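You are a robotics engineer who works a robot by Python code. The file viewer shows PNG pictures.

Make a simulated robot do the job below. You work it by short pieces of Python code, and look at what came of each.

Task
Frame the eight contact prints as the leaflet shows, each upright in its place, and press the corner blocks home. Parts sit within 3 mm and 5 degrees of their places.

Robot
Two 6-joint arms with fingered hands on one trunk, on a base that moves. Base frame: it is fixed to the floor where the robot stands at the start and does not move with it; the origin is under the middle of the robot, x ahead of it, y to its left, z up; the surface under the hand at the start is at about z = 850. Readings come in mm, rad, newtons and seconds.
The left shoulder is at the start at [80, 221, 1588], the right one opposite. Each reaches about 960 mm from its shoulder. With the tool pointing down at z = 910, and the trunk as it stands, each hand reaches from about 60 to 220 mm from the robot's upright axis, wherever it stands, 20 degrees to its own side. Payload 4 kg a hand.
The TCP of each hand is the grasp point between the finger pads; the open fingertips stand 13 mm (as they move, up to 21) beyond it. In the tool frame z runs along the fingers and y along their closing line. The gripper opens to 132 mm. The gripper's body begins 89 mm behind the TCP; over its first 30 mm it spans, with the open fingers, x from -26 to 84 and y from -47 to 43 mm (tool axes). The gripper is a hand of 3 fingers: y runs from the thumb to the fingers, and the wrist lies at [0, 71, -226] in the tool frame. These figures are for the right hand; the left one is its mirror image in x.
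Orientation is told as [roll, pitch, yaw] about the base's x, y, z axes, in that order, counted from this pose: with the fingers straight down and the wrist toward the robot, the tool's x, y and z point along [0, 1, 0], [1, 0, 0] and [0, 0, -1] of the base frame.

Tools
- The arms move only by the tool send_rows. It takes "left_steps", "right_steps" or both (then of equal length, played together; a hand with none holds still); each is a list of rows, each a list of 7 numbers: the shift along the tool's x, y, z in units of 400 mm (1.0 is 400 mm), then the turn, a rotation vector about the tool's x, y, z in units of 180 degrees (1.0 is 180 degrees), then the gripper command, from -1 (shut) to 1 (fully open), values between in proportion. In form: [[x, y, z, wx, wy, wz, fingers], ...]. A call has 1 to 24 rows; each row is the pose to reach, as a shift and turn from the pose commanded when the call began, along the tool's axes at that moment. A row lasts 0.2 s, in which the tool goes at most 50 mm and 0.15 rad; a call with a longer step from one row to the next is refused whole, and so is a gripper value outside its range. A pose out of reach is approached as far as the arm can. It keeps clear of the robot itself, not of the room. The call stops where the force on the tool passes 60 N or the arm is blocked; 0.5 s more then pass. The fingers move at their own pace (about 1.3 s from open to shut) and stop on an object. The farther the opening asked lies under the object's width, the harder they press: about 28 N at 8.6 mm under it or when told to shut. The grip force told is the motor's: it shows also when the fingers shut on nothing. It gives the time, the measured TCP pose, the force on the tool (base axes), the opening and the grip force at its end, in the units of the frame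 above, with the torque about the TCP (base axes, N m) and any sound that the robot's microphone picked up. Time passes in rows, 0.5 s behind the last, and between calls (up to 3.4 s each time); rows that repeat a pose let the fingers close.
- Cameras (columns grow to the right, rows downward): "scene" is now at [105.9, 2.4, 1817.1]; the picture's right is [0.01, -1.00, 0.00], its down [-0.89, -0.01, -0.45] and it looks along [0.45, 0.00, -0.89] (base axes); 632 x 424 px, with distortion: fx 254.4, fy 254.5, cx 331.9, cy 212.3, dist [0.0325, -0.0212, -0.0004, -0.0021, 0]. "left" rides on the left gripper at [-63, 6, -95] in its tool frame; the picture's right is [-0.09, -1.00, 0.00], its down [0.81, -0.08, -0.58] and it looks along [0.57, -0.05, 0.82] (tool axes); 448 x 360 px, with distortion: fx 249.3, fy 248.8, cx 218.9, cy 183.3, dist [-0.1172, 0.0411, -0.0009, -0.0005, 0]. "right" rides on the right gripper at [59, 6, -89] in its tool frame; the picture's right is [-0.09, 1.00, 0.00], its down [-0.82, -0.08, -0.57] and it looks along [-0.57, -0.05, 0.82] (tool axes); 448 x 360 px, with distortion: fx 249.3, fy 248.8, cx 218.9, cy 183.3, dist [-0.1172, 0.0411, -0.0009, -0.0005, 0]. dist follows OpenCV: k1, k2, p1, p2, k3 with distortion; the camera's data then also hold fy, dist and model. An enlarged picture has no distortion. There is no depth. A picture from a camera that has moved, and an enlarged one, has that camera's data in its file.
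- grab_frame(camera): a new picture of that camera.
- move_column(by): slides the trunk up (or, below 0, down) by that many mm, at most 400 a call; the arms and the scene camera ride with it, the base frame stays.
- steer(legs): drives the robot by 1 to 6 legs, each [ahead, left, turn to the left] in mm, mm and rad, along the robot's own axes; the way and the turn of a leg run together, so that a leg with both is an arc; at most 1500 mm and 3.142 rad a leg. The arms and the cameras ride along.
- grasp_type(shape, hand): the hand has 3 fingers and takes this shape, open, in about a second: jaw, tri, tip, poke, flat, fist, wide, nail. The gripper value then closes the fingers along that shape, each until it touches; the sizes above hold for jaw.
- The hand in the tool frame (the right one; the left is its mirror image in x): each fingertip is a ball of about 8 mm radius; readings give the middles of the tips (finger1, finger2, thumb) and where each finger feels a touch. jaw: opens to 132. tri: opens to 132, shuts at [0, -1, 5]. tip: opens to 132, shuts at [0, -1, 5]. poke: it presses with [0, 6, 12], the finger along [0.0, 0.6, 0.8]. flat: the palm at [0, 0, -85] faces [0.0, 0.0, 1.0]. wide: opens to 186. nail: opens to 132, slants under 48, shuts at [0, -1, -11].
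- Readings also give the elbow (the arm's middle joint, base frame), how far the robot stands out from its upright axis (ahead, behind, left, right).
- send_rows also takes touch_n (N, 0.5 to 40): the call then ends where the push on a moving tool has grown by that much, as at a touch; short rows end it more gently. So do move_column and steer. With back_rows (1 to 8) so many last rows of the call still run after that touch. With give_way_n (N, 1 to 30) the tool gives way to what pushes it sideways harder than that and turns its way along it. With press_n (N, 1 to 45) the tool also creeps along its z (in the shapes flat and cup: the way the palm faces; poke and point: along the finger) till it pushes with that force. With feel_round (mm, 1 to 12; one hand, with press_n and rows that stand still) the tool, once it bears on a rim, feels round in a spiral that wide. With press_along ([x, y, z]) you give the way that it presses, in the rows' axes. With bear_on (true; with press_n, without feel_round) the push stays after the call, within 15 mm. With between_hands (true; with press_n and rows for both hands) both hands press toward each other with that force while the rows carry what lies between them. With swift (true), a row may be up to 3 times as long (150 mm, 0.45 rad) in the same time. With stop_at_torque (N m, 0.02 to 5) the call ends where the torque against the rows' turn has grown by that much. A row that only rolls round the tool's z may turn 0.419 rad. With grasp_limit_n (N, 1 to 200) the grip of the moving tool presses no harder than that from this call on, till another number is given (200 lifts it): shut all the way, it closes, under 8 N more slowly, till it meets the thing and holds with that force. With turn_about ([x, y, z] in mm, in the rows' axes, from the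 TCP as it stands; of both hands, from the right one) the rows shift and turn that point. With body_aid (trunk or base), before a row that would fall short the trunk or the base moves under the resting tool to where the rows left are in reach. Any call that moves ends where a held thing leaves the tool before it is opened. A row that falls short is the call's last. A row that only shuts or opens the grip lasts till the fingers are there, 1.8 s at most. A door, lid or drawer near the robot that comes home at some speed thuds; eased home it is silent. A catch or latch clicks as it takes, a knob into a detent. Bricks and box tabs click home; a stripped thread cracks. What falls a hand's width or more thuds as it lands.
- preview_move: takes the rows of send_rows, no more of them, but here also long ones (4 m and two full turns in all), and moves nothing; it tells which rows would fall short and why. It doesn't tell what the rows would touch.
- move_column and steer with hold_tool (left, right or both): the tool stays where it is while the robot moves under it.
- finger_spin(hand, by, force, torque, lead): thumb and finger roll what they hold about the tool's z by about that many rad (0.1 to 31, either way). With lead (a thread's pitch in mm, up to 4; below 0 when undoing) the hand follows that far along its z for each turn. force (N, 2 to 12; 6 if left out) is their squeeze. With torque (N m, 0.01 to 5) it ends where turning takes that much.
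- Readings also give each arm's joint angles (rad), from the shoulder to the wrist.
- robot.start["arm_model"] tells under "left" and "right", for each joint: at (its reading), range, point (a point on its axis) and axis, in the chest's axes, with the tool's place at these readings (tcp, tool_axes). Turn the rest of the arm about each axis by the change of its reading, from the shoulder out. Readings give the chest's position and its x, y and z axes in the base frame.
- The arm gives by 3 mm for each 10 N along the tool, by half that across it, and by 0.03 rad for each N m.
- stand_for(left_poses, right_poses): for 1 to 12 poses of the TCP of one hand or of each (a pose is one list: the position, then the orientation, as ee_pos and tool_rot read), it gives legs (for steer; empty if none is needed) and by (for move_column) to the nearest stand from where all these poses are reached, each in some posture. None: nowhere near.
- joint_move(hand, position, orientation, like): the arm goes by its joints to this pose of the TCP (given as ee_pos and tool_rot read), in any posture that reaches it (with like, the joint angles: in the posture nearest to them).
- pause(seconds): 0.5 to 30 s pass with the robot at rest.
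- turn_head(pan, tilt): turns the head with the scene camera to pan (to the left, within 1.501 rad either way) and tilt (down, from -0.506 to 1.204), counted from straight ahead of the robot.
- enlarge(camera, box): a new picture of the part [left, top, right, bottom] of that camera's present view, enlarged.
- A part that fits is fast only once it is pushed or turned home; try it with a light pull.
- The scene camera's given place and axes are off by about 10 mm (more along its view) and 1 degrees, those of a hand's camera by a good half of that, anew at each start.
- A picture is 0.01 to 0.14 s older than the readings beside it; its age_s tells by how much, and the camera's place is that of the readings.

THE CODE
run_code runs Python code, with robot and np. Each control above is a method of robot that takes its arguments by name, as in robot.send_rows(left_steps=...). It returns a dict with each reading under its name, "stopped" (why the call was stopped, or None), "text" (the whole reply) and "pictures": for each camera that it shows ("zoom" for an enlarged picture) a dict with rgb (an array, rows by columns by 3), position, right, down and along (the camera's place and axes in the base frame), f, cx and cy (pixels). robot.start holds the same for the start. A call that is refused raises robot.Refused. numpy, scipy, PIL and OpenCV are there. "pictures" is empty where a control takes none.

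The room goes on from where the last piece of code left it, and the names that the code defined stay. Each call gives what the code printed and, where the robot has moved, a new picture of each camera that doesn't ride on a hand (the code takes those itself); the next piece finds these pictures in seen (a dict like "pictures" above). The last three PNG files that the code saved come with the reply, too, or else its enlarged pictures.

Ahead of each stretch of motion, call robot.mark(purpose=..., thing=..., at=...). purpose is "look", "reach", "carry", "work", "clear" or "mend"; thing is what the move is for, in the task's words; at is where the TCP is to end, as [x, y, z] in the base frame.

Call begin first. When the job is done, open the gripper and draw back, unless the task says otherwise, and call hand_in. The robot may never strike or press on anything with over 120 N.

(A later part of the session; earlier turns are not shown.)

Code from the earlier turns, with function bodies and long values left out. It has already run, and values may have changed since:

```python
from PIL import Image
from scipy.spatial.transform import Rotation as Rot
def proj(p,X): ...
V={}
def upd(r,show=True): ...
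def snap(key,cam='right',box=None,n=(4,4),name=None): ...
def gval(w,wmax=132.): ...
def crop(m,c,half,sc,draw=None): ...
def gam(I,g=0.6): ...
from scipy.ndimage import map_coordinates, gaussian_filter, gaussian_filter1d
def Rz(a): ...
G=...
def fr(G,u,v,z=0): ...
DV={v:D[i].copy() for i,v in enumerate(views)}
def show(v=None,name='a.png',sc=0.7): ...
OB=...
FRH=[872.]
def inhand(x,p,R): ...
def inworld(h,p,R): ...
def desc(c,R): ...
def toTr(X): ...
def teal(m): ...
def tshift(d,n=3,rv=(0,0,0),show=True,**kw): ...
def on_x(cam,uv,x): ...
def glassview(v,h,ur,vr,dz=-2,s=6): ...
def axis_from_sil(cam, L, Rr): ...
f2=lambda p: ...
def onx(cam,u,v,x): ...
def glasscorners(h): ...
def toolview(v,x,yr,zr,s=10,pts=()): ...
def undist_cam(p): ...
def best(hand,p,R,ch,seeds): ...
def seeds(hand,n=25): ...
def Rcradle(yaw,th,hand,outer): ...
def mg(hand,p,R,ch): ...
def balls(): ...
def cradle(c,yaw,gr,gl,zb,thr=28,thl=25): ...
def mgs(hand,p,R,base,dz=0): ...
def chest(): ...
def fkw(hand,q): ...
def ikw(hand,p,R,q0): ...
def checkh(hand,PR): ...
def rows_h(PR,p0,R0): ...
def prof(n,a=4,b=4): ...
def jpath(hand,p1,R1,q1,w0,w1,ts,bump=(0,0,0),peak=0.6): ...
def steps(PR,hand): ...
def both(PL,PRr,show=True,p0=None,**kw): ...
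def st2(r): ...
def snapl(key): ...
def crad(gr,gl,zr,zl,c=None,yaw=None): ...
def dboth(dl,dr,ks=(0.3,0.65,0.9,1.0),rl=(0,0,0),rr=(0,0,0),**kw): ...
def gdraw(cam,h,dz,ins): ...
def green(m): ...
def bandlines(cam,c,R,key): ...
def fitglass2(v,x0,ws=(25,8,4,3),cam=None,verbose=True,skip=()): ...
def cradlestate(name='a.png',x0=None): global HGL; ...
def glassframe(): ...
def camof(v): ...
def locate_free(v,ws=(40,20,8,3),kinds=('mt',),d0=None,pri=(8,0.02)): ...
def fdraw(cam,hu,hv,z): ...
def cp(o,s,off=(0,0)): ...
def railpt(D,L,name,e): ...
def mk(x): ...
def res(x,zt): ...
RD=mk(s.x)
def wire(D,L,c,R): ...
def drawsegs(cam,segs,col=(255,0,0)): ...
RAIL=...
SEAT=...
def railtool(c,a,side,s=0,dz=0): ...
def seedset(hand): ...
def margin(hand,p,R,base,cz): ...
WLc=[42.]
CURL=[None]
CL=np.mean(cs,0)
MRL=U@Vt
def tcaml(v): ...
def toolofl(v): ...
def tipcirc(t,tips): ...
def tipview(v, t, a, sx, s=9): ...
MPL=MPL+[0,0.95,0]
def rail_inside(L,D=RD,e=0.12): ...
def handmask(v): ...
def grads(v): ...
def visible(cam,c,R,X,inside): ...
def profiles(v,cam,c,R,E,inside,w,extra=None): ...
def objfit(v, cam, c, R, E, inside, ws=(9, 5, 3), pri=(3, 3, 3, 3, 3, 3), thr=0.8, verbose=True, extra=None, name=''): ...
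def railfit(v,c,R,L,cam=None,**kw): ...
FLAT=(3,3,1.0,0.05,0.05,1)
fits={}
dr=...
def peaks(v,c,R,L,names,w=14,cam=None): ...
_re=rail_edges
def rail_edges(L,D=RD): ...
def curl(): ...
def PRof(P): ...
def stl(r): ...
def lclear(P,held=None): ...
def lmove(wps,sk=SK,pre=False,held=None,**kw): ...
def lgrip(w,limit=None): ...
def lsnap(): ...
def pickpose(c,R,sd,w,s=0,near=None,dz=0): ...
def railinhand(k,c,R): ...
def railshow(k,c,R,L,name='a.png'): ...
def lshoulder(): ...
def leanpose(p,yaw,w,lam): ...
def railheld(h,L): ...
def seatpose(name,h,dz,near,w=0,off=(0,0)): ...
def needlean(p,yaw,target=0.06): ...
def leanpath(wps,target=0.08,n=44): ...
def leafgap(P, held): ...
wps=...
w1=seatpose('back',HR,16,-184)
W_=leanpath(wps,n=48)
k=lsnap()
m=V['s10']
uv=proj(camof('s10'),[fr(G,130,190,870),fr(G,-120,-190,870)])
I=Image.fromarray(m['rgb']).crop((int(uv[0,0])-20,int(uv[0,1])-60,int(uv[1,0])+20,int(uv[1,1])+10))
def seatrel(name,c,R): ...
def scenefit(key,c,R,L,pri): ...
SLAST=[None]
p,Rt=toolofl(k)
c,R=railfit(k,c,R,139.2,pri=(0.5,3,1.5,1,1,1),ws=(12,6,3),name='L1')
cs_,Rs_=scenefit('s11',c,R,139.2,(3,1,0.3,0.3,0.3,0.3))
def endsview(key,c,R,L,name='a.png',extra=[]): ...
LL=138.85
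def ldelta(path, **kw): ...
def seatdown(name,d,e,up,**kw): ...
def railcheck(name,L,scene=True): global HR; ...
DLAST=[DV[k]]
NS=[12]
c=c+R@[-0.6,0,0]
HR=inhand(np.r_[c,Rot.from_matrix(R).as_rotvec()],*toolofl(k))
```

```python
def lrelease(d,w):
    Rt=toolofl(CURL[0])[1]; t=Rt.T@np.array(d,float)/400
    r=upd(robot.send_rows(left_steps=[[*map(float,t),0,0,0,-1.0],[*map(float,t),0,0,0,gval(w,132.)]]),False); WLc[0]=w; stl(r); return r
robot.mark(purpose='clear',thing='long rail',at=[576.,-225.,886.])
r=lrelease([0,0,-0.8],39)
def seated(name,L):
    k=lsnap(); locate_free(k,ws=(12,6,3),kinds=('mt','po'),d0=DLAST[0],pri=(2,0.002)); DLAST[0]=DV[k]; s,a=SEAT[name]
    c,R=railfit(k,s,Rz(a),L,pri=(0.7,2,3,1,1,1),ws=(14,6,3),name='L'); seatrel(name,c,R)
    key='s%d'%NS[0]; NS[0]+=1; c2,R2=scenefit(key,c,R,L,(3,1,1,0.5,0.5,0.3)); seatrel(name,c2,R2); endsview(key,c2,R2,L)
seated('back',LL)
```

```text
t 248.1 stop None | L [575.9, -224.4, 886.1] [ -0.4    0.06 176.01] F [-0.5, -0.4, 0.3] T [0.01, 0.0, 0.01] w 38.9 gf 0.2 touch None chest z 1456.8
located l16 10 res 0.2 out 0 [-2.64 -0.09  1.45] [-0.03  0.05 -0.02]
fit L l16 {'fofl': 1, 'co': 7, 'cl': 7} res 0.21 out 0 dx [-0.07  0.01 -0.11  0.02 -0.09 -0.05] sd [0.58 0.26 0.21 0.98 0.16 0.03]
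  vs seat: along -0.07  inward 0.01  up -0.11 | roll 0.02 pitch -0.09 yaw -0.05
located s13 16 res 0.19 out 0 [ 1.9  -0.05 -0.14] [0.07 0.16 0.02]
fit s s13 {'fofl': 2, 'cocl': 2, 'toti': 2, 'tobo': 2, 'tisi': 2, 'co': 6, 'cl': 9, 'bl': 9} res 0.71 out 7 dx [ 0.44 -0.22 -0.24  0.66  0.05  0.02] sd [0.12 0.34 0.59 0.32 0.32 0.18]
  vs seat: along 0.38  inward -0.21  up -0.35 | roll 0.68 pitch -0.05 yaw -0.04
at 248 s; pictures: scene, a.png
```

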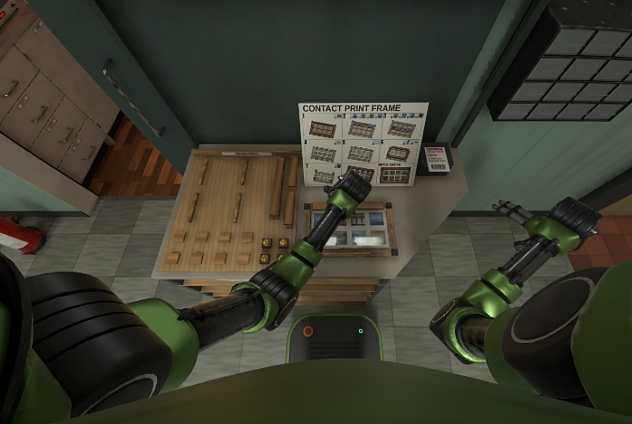

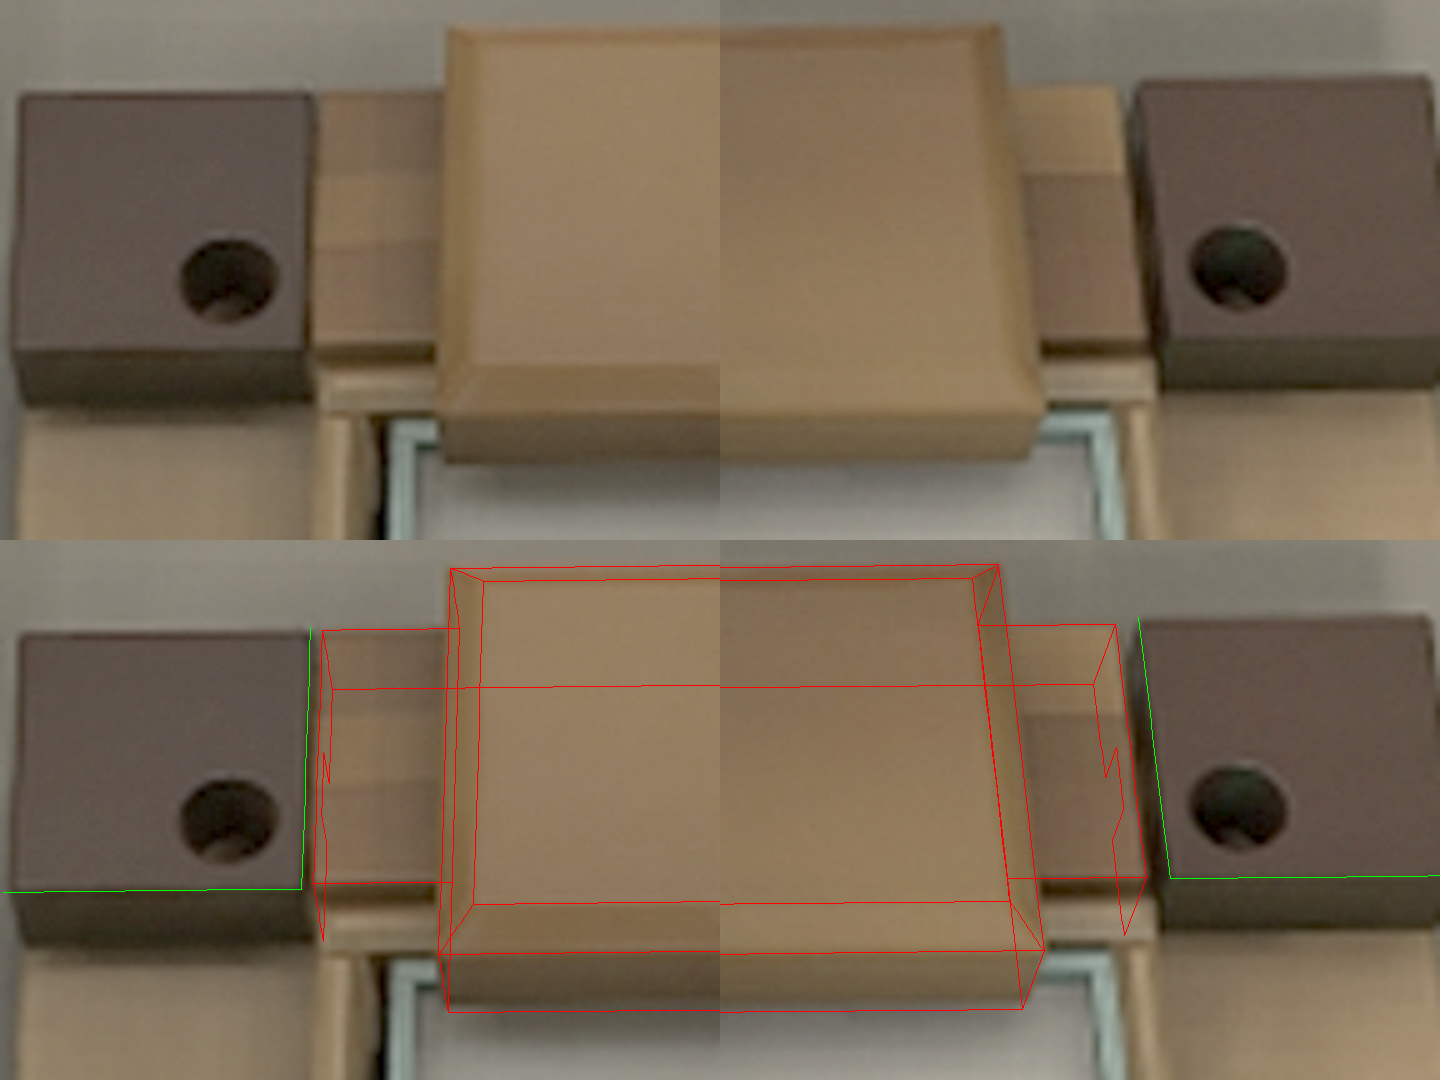

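```python
FRH[0]=884
w0=curl(); c,a,L=RAIL['L2']; w1=pickpose(c,Rz(a),-1,38,near=-95,dz=30)
wps=[w0,np.r_[w0[:2],918,0,0,w0[5],39],np.r_[600,-90,932,0,0,-140,38],np.r_[w1[:2],926,0,0,w1[5],38],w1]
P=lmove(wps,pre=True); print(leafgap(P,np.zeros((1,3))).tolist())
assert leafgap(P,np.zeros((1,3))).min()>30
robot.mark(purpose='reach',thing='long rail',at=[float(a) for a in np.round(w1[:3]-[0,0,30])])
r=lmove(wps); k=lsnap()
fits={}
for n_ in('L2','S1','S2'):
    c,a,L=RAIL[n_]; L=LL if L>100 else 78.1; fits[n_]=railfit(k,c,Rz(a),L,pri=FLAT,ws=(22,10,5,3),name=n_); print('   ',desc(*fits[n_]),np.round(toTr(fits[n_][0]),2))
dr=[]
for n_ in fits: dr+=drawsegs(camof(k),wire(RD,LL if n_[0]=='L' else 78.1,*fits[n_]))
gam(crop(V[k],(842,675),(842,675),0.8,dr)).save('a.png'); railinhand(k,*fits['L2'])
```

```text
[17] step 25.3 0.133 
 margin [0.52, 0.51, 0.55, 0.62, 0.66, 0.61, 0.55, 0.5, 0.45, 0.41, 0.37, 0.34, 0.31, 0.28, 0.27, 0.3, 0.31] 
 clear [-6, 10, 20, 22, 25, 27, 29, 31, 32, 31, 35, 33, 32, 32, 30, 18, 14] 
 q [-0.14  0.52  0.    1.11 -0.7  -1.7  -1.51] every row is in reach
[58, 66, 69, 67, 67, 68, 70, 71, 81, 90, 90, 74, 65, 50, 38, 31, 29]
Traceback (most recent call last):
  File "code141", line 6, in <module>
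    assert leafgap(P,np.zeros((1,3))).min()>30
           ^^^^^^^^^^^^^^^^^^^^^^^^^^^^^^^^^^^
AssertionError
at 248 s; pictures: scene
```

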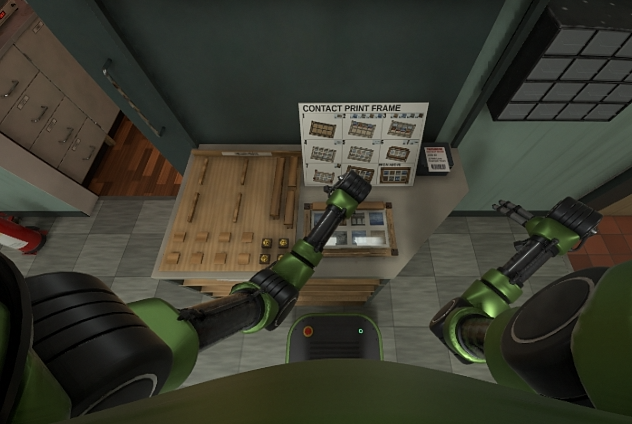

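```python
def handpts(w):
    a=max(w,20)/2+8; b=max(a+12,48)
    return np.array([[12,a,13],[-12,a,13],[0,-a,12],[12,a+6,15],[-12,a+6,15],[0,-a-6,14],[24,a+12,-22],[-24,a+12,-22],[26,b,-52],[-26,b,-52],[12,-a-12,-22],[-12,-a-12,-22],[12,-b,-52],[-12,-b,-52],[92,-20,-90],[92,25,-90],[92,0,-125],[-28,48,-90],[-28,-48,-90],[55,125,-226],[-55,125,-226],[55,20,-226],[-55,20,-226]],float)
print(leafgap(P,np.zeros((1,3))).tolist()); assert leafgap(P,np.zeros((1,3))).min()>35
robot.mark(purpose='reach',thing='long rail',at=[float(a) for a in np.round(w1[:3]-[0,0,30])])
r=lmove(wps); k=lsnap()
def trayfits(k,names,ws=(22,10,5,3)):
    dr=[]
    for n_ in names:
        c,a,L=RAIL[n_]; L=LL if L>100 else 78.1; fits[n_]=railfit(k,c,Rz(a),L,pri=FLAT,ws=ws,name=n_); print('   ',desc(*fits[n_]),np.round(toTr(fits[n_][0]),2)); dr+=drawsegs(camof(k),wire(RD,L,*fits[n_]))
    gam(crop(V[k],(842,675),(842,675),0.8,dr)).save('a.png')
trayfits(k,('L2','S1','S2')); railinhand(k,*fits['L2'])
```

```text
[88, 96, 100, 99, 99, 99, 99, 97, 92, 90, 90, 74, 65, 65, 68, 65, 64]
t 252.3 stop None | L [690.8, 28.3, 907.1] [ -0.11  -0.23 -94.88] F [-0.1, -0.6, 0.3] T [0.01, -0.03, 0.01] w 38.7 gf 0.1 touch None chest z 1456.3
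fit L2 l17 {'fofl': 1, 'co': 7, 'cl': 7} res 2.04 out 6 dx [ 1.45  2.48 -0.22 -0.   -0.   -0.1 ] sd [0.9  0.07 0.55 0.05 0.05 0.1 ]
    at [690.21  27.33 859.28] tilt [-0. -0.] yaw -4.97 [  95.05 -222.92  859.28]
fit S1 l17 {'fofl': 1, 'co': 2, 'cl': 2, 'bl': 2} res 0.27 out 0 dx [ 1.64  0.81 -1.61  0.    0.    0.21] sd [0.16 0.27 0.41 0.05 0.05 0.29]
    at [590.54 -18.31 857.89] tilt [0. 0.] yaw -4.64 [  -0.36 -276.89  857.89]
fit S2 l17 {'fofl': 1, 'cocl': 1, 'bobl': 1, 'toti': 1, 'tobo': 1, 'tisi': 1, 'co': 1, 'bl': 1} res 0.32 out 2 dx [ 1.63  2.64 -0.8   0.   -0.   -0.72] sd [0.35 0.25 0.78 0.05 0.05 0.11]
    at [748.81 -30.01 858.7 ] tilt [ 0. -0.] yaw -5.57 [ 158.33 -275.06  858.7 ]
  TCP in rail frame [ 1.42  4.83 47.92] finger balls at 44.02 tool in rail [ -0.03  -0.24 -89.93]
at 252 s; pictures: scene, a.png
```

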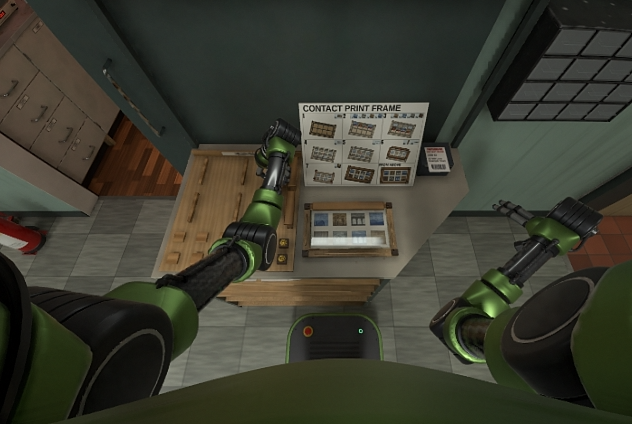

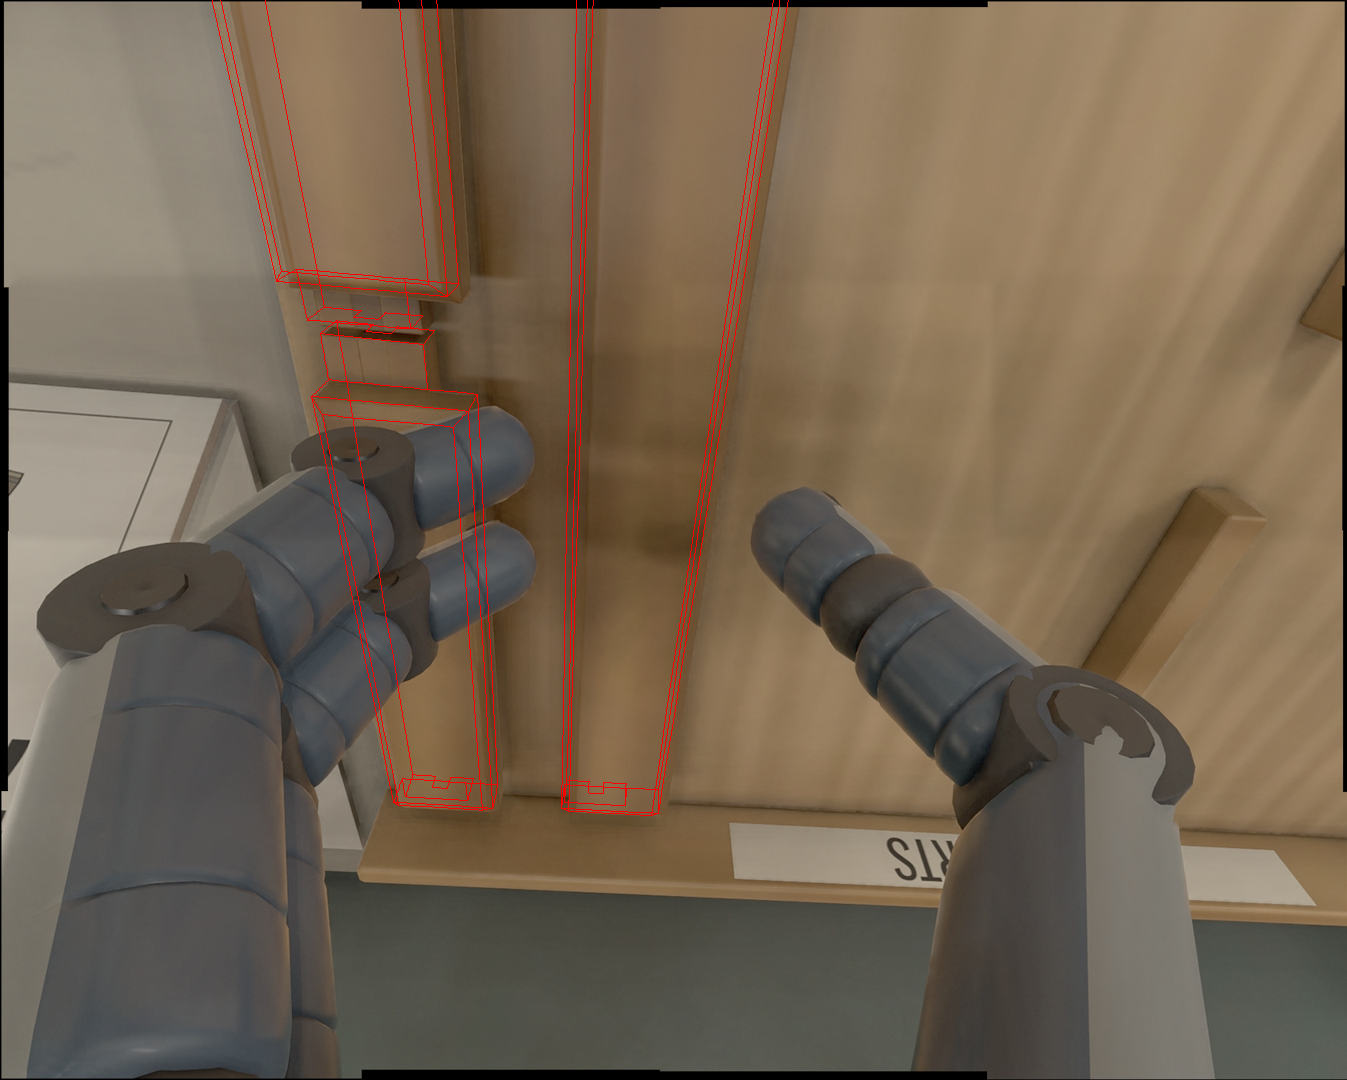

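```python
def coarse(v,objs,rng=(6,6,2.5),step=0.33,cam=None,Rax=None):
    # common shift of several objects [(c,R,E,inside)] that puts most edges on gradients
    cam=cam or camof(v); Rax=objs[0][1] if Rax is None else Rax; w=50
    g1=[np.arange(-r_,r_+1e-6,s_) for r_,s_ in zip(rng,(step,step,0.5))]; Gd=np.stack(np.meshgrid(*g1,indexing='ij'),-1).reshape(-1,3); sc=np.zeros(len(Gd))
    for c,R,E,ins in objs:
        for A,B,nm_,p,nn,s,g in profiles(v,cam,c,R,E,ins,w):
            M_=c+R@(A+B)/2; J=np.array([(proj(cam,M_+Rax[:,j])[0]-proj(cam,M_)[0])@nn for j in range(3)])
            gg=np.sqrt(np.minimum(gaussian_filter1d(g,1.5),8)); sc+=np.interp(Gd@J,s,gg,left=0.5,right=0.5)*(2 if len(nm_)>2 else 1)
    sc-=0.02*(Gd**2).sum(1)/4; d=Gd[np.argmax(sc)]; print('coarse',np.round(d,1)); return Rax@d
def trayfits(k,names,ws=(5,3)):
    O=[(RAIL[n_][0],Rz(RAIL[n_][1]),_re(LL if n_[0]=='L' else 78.1),rail_inside(LL if n_[0]=='L' else 78.1)) for n_ in names]; d=coarse(k,O); dr=[]
    for n_ in names:
        c,a,L=RAIL[n_]; L=LL if L>100 else 78.1; fits[n_]=railfit(k,c+d,Rz(a),L,pri=(1,1,1,0.05,0.05,0.5),ws=ws,name=n_); print('   ',desc(*fits[n_]),np.round(toTr(fits[n_][0]),2)); dr+=drawsegs(camof(k),wire(RD,L,*fits[n_]))
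    gam(crop(V[k],(842,675),(842,675),0.8,dr)).save('a.png')
trayfits(k,('L2','S1','S2')); railinhand(k,*fits['L2'])
```

```text
coarse [1.3 4.6 0.5]
fit L2 l17 {'fofl': 1, 'co': 7, 'cl': 7} res 0.21 out 0 dx [-0.14 -0.03 -0.49 -0.   -0.    0.04] sd [0.51 0.04 0.29 0.05 0.05 0.04]
    at [690.05  29.4  859.51] tilt [-0. -0.] yaw -4.83 [  94.71 -220.87  859.51]
fit S1 l17 {'fofl': 1, 'cocl': 1, 'toti': 1, 'tobo': 1, 'tisi': 1, 'co': 2, 'cl': 2, 'bl': 2} res 0.7 out 2 dx [ 0.96 -0.95 -1.54  0.    0.   -0.05] sd [0.14 0.19 0.35 0.05 0.05 0.15]
    at [591.36 -15.57 858.46] tilt [0. 0.] yaw -4.90 [   0.22 -274.09  858.46]
fit S2 l17 {'fofl': 1, 'cocl': 1, 'bobl': 1, 'toti': 1, 'tobo': 1, 'tisi': 1, 'co': 1, 'cl': 1, 'bl': 1} res 0.79 out 2 dx [ 0.06 -0.49 -0.48  0.   -0.    0.19] sd [0.32 0.24 0.72 0.05 0.05 0.11]
    at [748.63 -28.56 859.52] tilt [ 0. -0.] yaw -4.66 [ 158.02 -273.63  859.52]
  TCP in rail frame [ 1.77  2.77 47.69] finger balls at 43.79 tool in rail [ -0.03  -0.24 -90.06]
at 252 s; pictures: a.png
```

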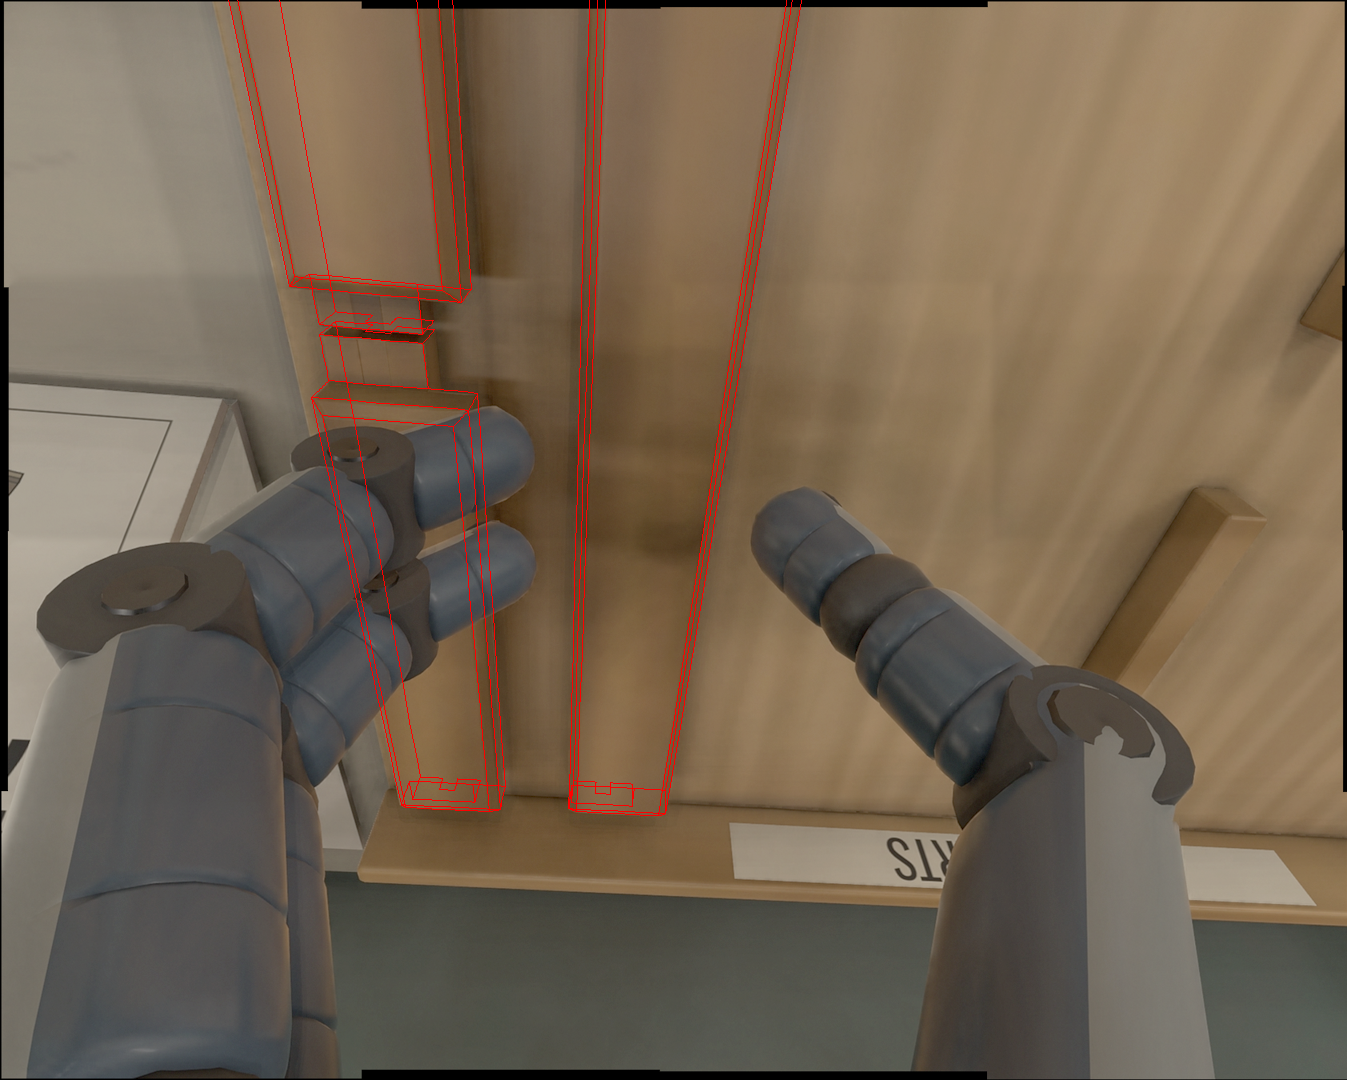

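```python
dlt=np.array([-0.9,2.95,0]); CL=CL.copy(); CL[:3]+=MRL.T@dlt; MPL=MPL-dlt
trayfits(k,('L2','S1','S2')); railinhand(k,*fits['L2']); c,R=fits['L2']
w0=curl(); w1=pickpose(c,R,-1,38.5,dz=0.5); w1[:3]+=R[:,1]*0.7; wm=w1.copy(); wm[2]+=17
robot.mark(purpose='reach',thing='long rail',at=[float(a) for a in np.round(w1[:3])])
w0[6]=wm[6]=w1[6]=WLc[0]
r=lmove([w0,wm,w1]); k=lsnap()
d=coarse(k,[(c,R,_re(LL),rail_inside(LL))],rng=(2,3,3)); c,R=railfit(k,c+d,R,LL,pri=(1,2,1.5,0.05,0.2,1),ws=(6,3),name='L2'); print(desc(c,R)); railinhand(k,c,R); railshow(k,c,R,LL)
```

```text
coarse [0.6 1.6 0.5]
fit L2 l17 {'fofl': 1, 'co': 7, 'cl': 7} res 0.17 out 0 dx [-0.32 -0.01 -0.5  -0.    0.    0.04] sd [0.52 0.04 0.29 0.05 0.05 0.04]
    at [688.97  26.54 859.5 ] tilt [-0.  0.] yaw -4.83 [  93.88 -223.82  859.5 ]
fit S1 l17 {'fofl': 1, 'cocl': 1, 'toti': 1, 'tobo': 1, 'tisi': 1, 'co': 2, 'cl': 2, 'bl': 2} res 0.72 out 2 dx [ 0.73 -0.95 -1.54  0.    0.   -0.03] sd [0.14 0.19 0.35 0.05 0.05 0.15]
    at [590.23 -18.45 858.46] tilt [0. 0.] yaw -4.88 [  -0.67 -277.06  858.46]
fit S2 l17 {'fofl': 1, 'cocl': 1, 'bobl': 1, 'toti': 1, 'tobo': 1, 'tisi': 1, 'co': 1, 'cl': 1, 'bl': 1} res 0.57 out 2 dx [-0.15 -0.5  -0.55  0.   -0.    0.19] sd [0.32 0.24 0.72 0.05 0.05 0.11]
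    at [747.51 -31.45 859.45] tilt [ 0. -0.] yaw -4.66 [ 157.15 -276.61  859.45]
  TCP in rail frame [ 1.7   2.77 47.71] finger balls at 43.81 tool in rail [ -0.03  -0.24 -90.06]
t 253.5 stop None | L [688.2, 33.8, 880.0] [ -0.11   0.4  -95.05] F [0.5, 0.0, 0.3] T [-0.01, 0.01, 0.03] w 38.7 gf 0.0 touch None chest z 1456.3
coarse [ 0.3  1.  -1. ]
fit L2 l18 {'fofl': 1, 'co': 7, 'cl': 7} res 0.31 out 0 dx [-0.72  0.11  0.45  0.    0.12 -0.07] sd [0.66 0.04 0.23 0.05 0.14 0.04]
at [688.65  27.63 858.95] tilt [0.   0.12] yaw -4.90
  TCP in rail frame [-0.8   5.87 21.02] finger balls at 17.12 tool in rail [ -0.09   0.44 -90.05]
at 254 s; pictures: scene, a.png
```

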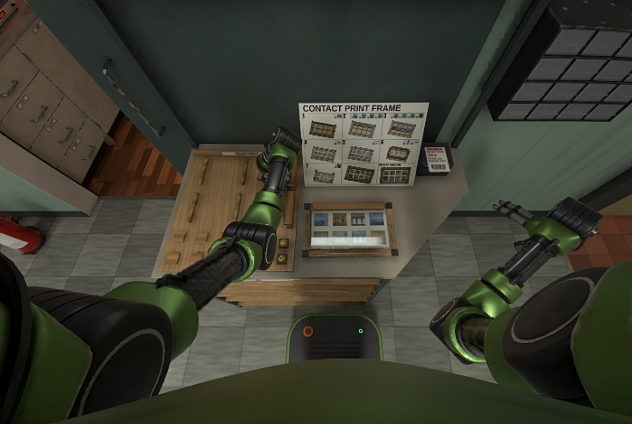

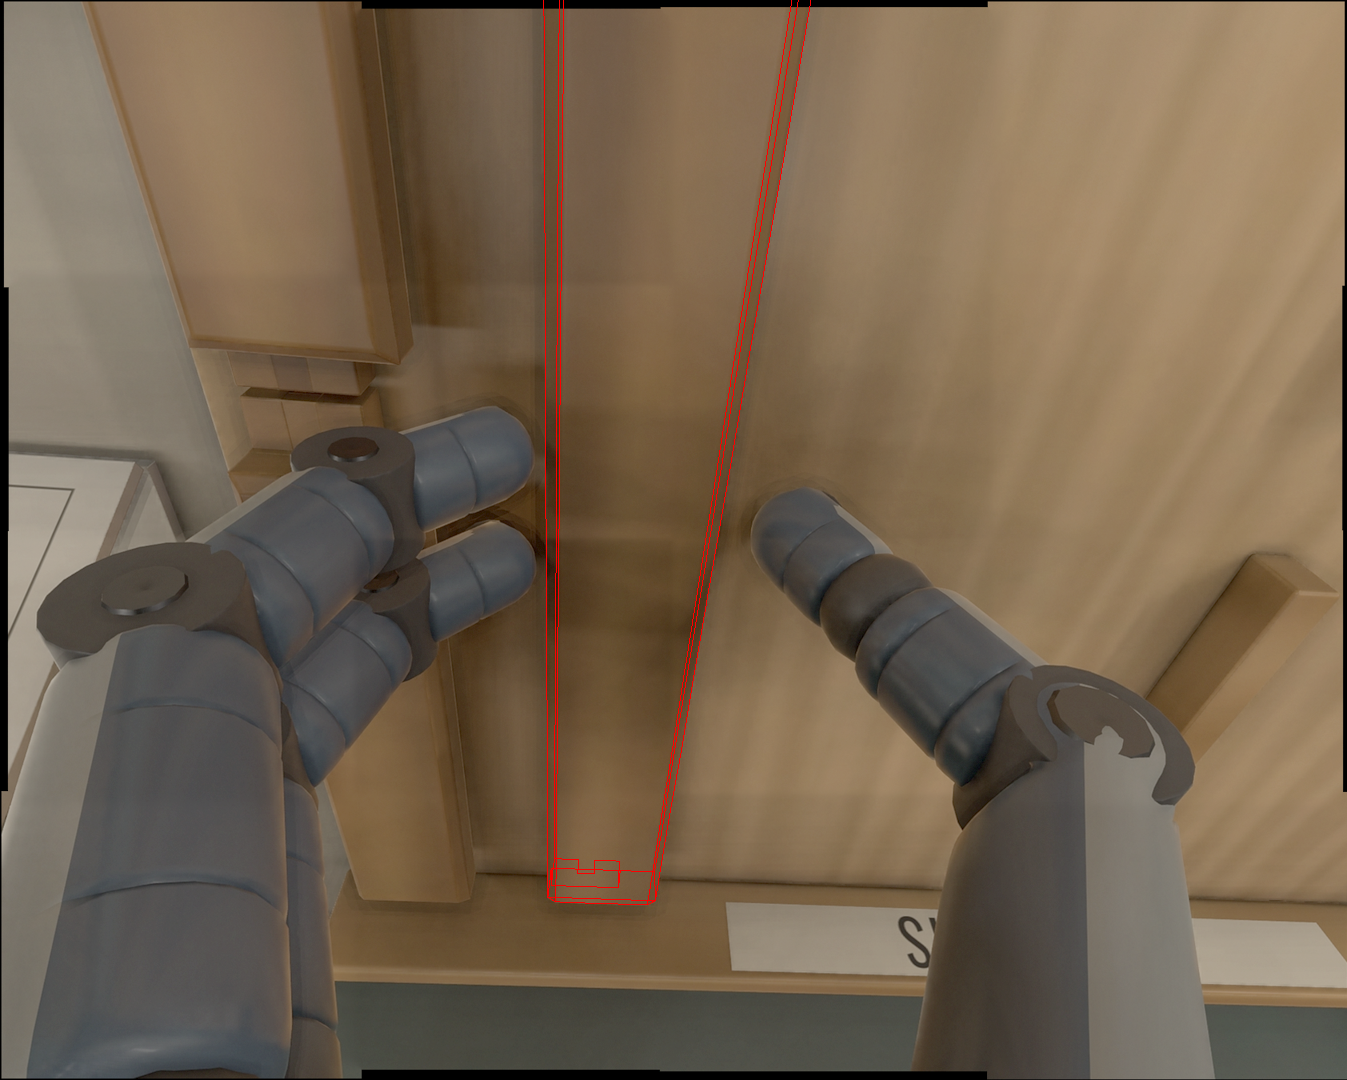

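```python
def lclose(d,limit=10):
    Rt=toolofl(CURL[0])[1]; t=[float(a) for a in Rt.T@np.array(d,float)/400]
    rows=([[*t,0,0,0,gval(WLc[0],132.)]]*2 if np.linalg.norm(d)>0 else [])+[[*t,0,0,0,-1.0]]
    r=upd(robot.send_rows(left_steps=rows,grasp_limit_n=limit),False); WLc[0]=0; stl(r); return r
r=lclose(R@[0.4,-0.9,-2.0]); k=lsnap()
d=coarse(k,[(c,R,_re(LL),rail_inside(LL))],rng=(1.5,3,2)); c,R=railfit(k,c+d,R,LL,pri=(1,2,1.5,0.2,0.2,1),ws=(6,3),name='L2'); print(desc(c,R)); HR=railinhand(k,c,R); railshow(k,c,R,LL)
held=railheld(HR,LL); w0=curl(); w1=seatpose('front',HR,15,-184); print(np.round(w1,1))
wps=[w0,np.r_[w0[:2]+[-3,0],930,0,0,w0[5],0],np.r_[560,-40,938,0,0,-102,0],np.r_[460,-160,928,0,0,-150,0],np.r_[w1[:2]+[2,3],917,0,0,w1[5]+1,0],w1]
OB['rails']=OB['rails'][:4]+(880,); P=lmove(wps,pre=True,held=held); print('leaflet',leafgap(P,held).tolist())
```

```text
t 255.2 stop None | L [688.6, 31.3, 878.2] [ -0.11   0.4  -95.05] F [0.4, 0.1, -0.9] T [0.01, -0.03, 0.01] w 28.0 gf 9.6 touch [[-12.2, 14.8, 5.5], [11.3, 15.3, 4.9], [-0.1, -16.4, 3.8]] chest z 1456.3
coarse [ 0.2 -0.   0.5]
fit L2 l19 {'fofl': 1, 'co': 5, 'cl': 6} res 0.23 out 0 dx [-0.03  0.2  -0.22 -0.   -0.04  0.21] sd [0.67 0.07 0.22 0.2  0.13 0.04]
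at [688.78  27.79 859.22] tilt [-0.    0.08] yaw -4.69
  TCP in rail frame [ 0.29  3.83 17.76] finger balls at 13.86 tool in rail [ -0.11   0.38 -90.33]
[ 406.8 -215.   896.2   -0.1    0.4 -184.2    0. ]
[19] step 45.2 0.136 
 margin [0.36, 0.32, 0.26, 0.19, 0.14, 0.11, 0.12, 0.16, 0.21, 0.25, 0.3, 0.35, 0.41, 0.47, 0.53, 0.57, 0.61, 0.65, 0.66] 
 clear [-14, 3, 27, 34, 22, -19, 23, 21, 29, 27, 27, 25, 23, 21, 18, 16, 11, -2, -6] 
 q [-0.89 -0.08  0.    1.88 -0.54 -1.35 -2.26] every row is in reach
leaflet [58, 63, 74, 56, 25, 20, 51, 72, 94, 117, 142, 168, 195, 222, 248, 269, 274, 269, 268]
at 255 s; pictures: scene, a.png
```

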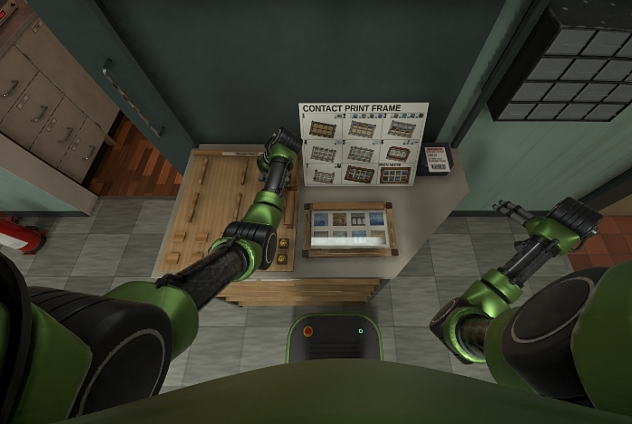

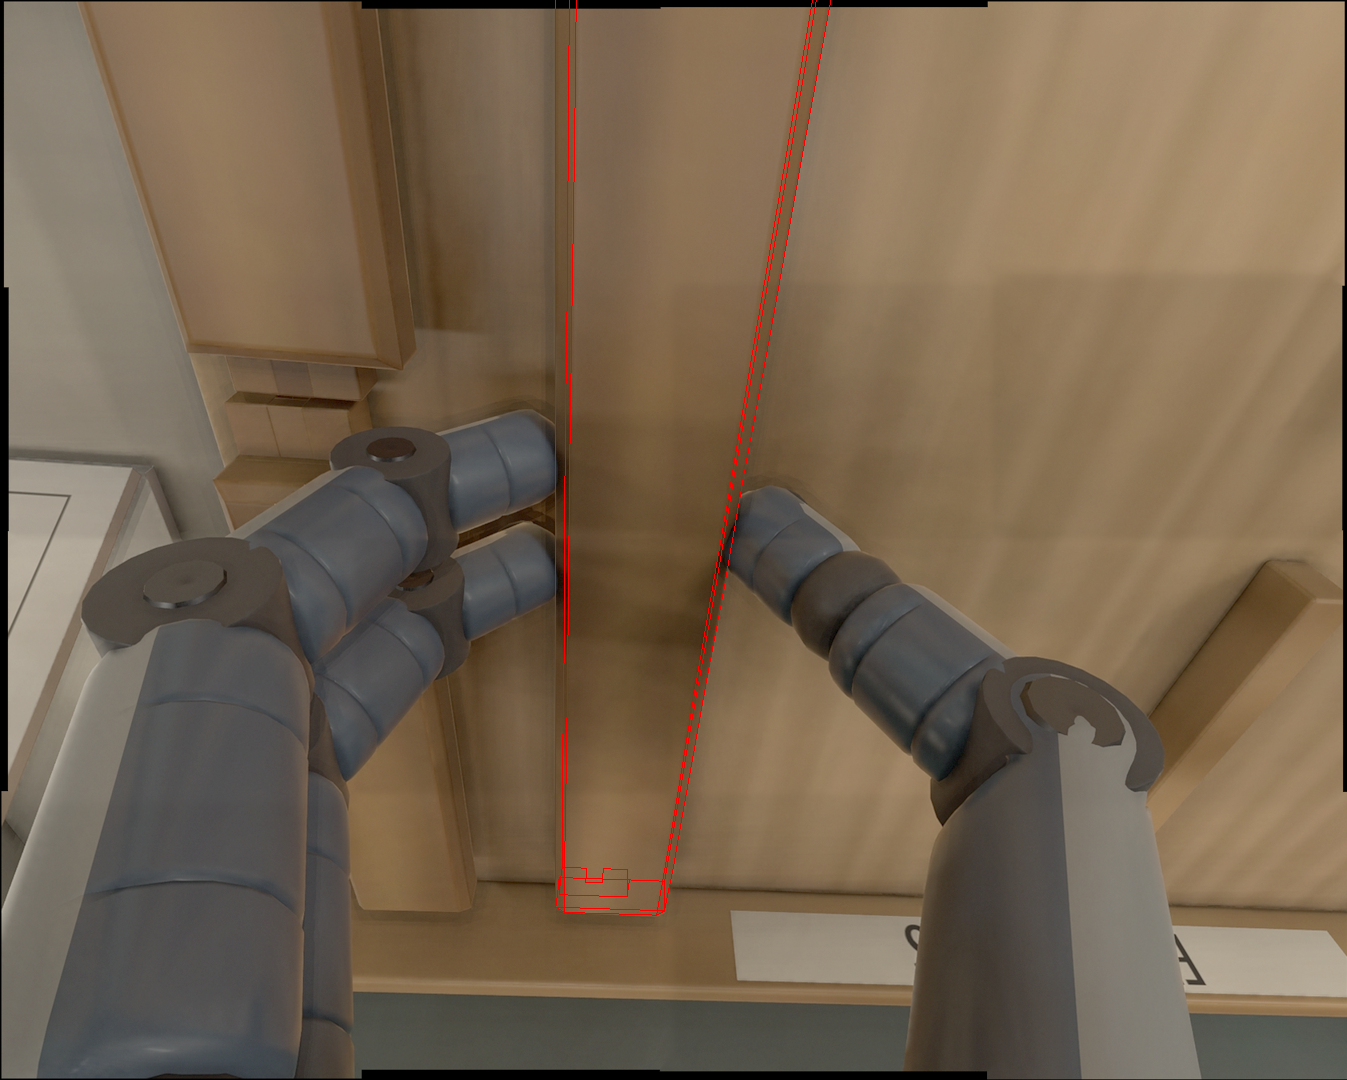

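```python
wps=[w0,np.r_[w0[:2]+[-3,0],930,0,0,w0[5],0],np.r_[535,10,936,0,0,-97,0],np.r_[450,-140,928,0,0,-145,0],np.r_[w1[:2]+[2,3],917,0,0,w1[5]+1,0],w1]
P=lmove(wps,pre=True,held=held); print('leaflet',leafgap(P,held).tolist()); assert leafgap(P,held).min()>40
robot.mark(purpose='carry',thing='long rail',at=[float(a) for a in np.round(w1[:3]-[0,0,10])])
r=lmove(wps)
def railcheck(name,L,scene=True,first=False):
    global HR
    k=lsnap(); locate_free(k,ws=(26,10,5,3) if first else (12,6,3),kinds=('mt','po'),d0=None if first else DLAST[0],pri=(2,0.002)); DLAST[0]=DV[k]
    c,R=inworld(HR,*toolofl(k)); c,R=railfit(k,c,R,L,pri=(0.5,2,1.5,0.7,1.5,1),ws=(8,5,3),name='L'); d,e=seatrel(name,c,R); HR=railinhand(k,c,R); railshow(k,c,R,L,'b.png')
    if scene:
        key='s%d'%NS[0]; NS[0]+=1; c2,R2=scenefit(key,c,R,L,(3,1,0.3,0.3,0.3,0.3)); d2,e2=seatrel(name,c2,R2); endsview(key,c2,R2,L); return d,e,d2,e2
    return d,e
out=railcheck('front',LL,first=True)
```

```text
[20] step 44.3 0.133 
 margin [0.36, 0.32, 0.26, 0.19, 0.13, 0.09, 0.1, 0.13, 0.17, 0.21, 0.25, 0.3, 0.35, 0.41, 0.47, 0.53, 0.57, 0.61, 0.65, 0.66] 
 clear [-14, 2, 26, 34, 20, 21, 21, 20, 19, 18, 16, 24, 24, 22, 20, 18, 16, 11, -2, -6] 
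 q [-0.89 -0.08  0.    1.88 -0.54 -1.35 -2.26] every row is in reach
leaflet [58, 63, 76, 74, 63, 55, 72, 87, 104, 123, 144, 165, 187, 209, 231, 254, 272, 275, 269, 268]
t 259.7 stop None | L [406.7, -216.7, 895.9] [  0.17   0.52 176.01] F [0.4, -1.2, -1.5] T [0.0, 0.05, -0.01] w 28.0 gf 9.9 touch [[-12.0, 15.8, 4.8], [10.7, 15.5, 4.7], [0.1, -14.7, 3.5]] chest z 1456.0
located l20 12 res 0.21 out 0 [-0.17 -0.51  1.23] [-0.04  0.06  0.01]
fit L l20 {'fofl': 1, 'co': 5, 'cl': 6} res 0.12 out 0 dx [-0.11 -0.36 -0.02  0.04  0.17  0.16] sd [0.45 0.18 0.21 0.69 0.13 0.03]
  vs seat: along 0.87  inward -0.80  up 16.15 | roll 0.02 pitch -0.12 yaw 0.38
  TCP in rail frame [ 0.36  4.2  17.78] finger balls at 13.88 tool in rail [  0.06   0.35 -90.48]
located s14 17 res 0.24 out 0 [ 1.65 -0.18 -0.23] [0.08 0.15 0.03]
fit s s14 {'fofl': 2, 'cocl': 2, 'toti': 2, 'tobo': 2, 'tisi': 2, 'co': 6, 'cl': 6, 'zo': 5} res 0.94 out 6 dx [ 0.33 -0.09  0.05 -0.11 -0.08  0.03] sd [0.14 0.13 0.28 0.28 0.26 0.09]
  vs seat: along 1.21  inward -0.89  up 16.20 | roll -0.09 pitch -0.20 yaw 0.40
at 260 s; pictures: scene, b.png, a.png
```

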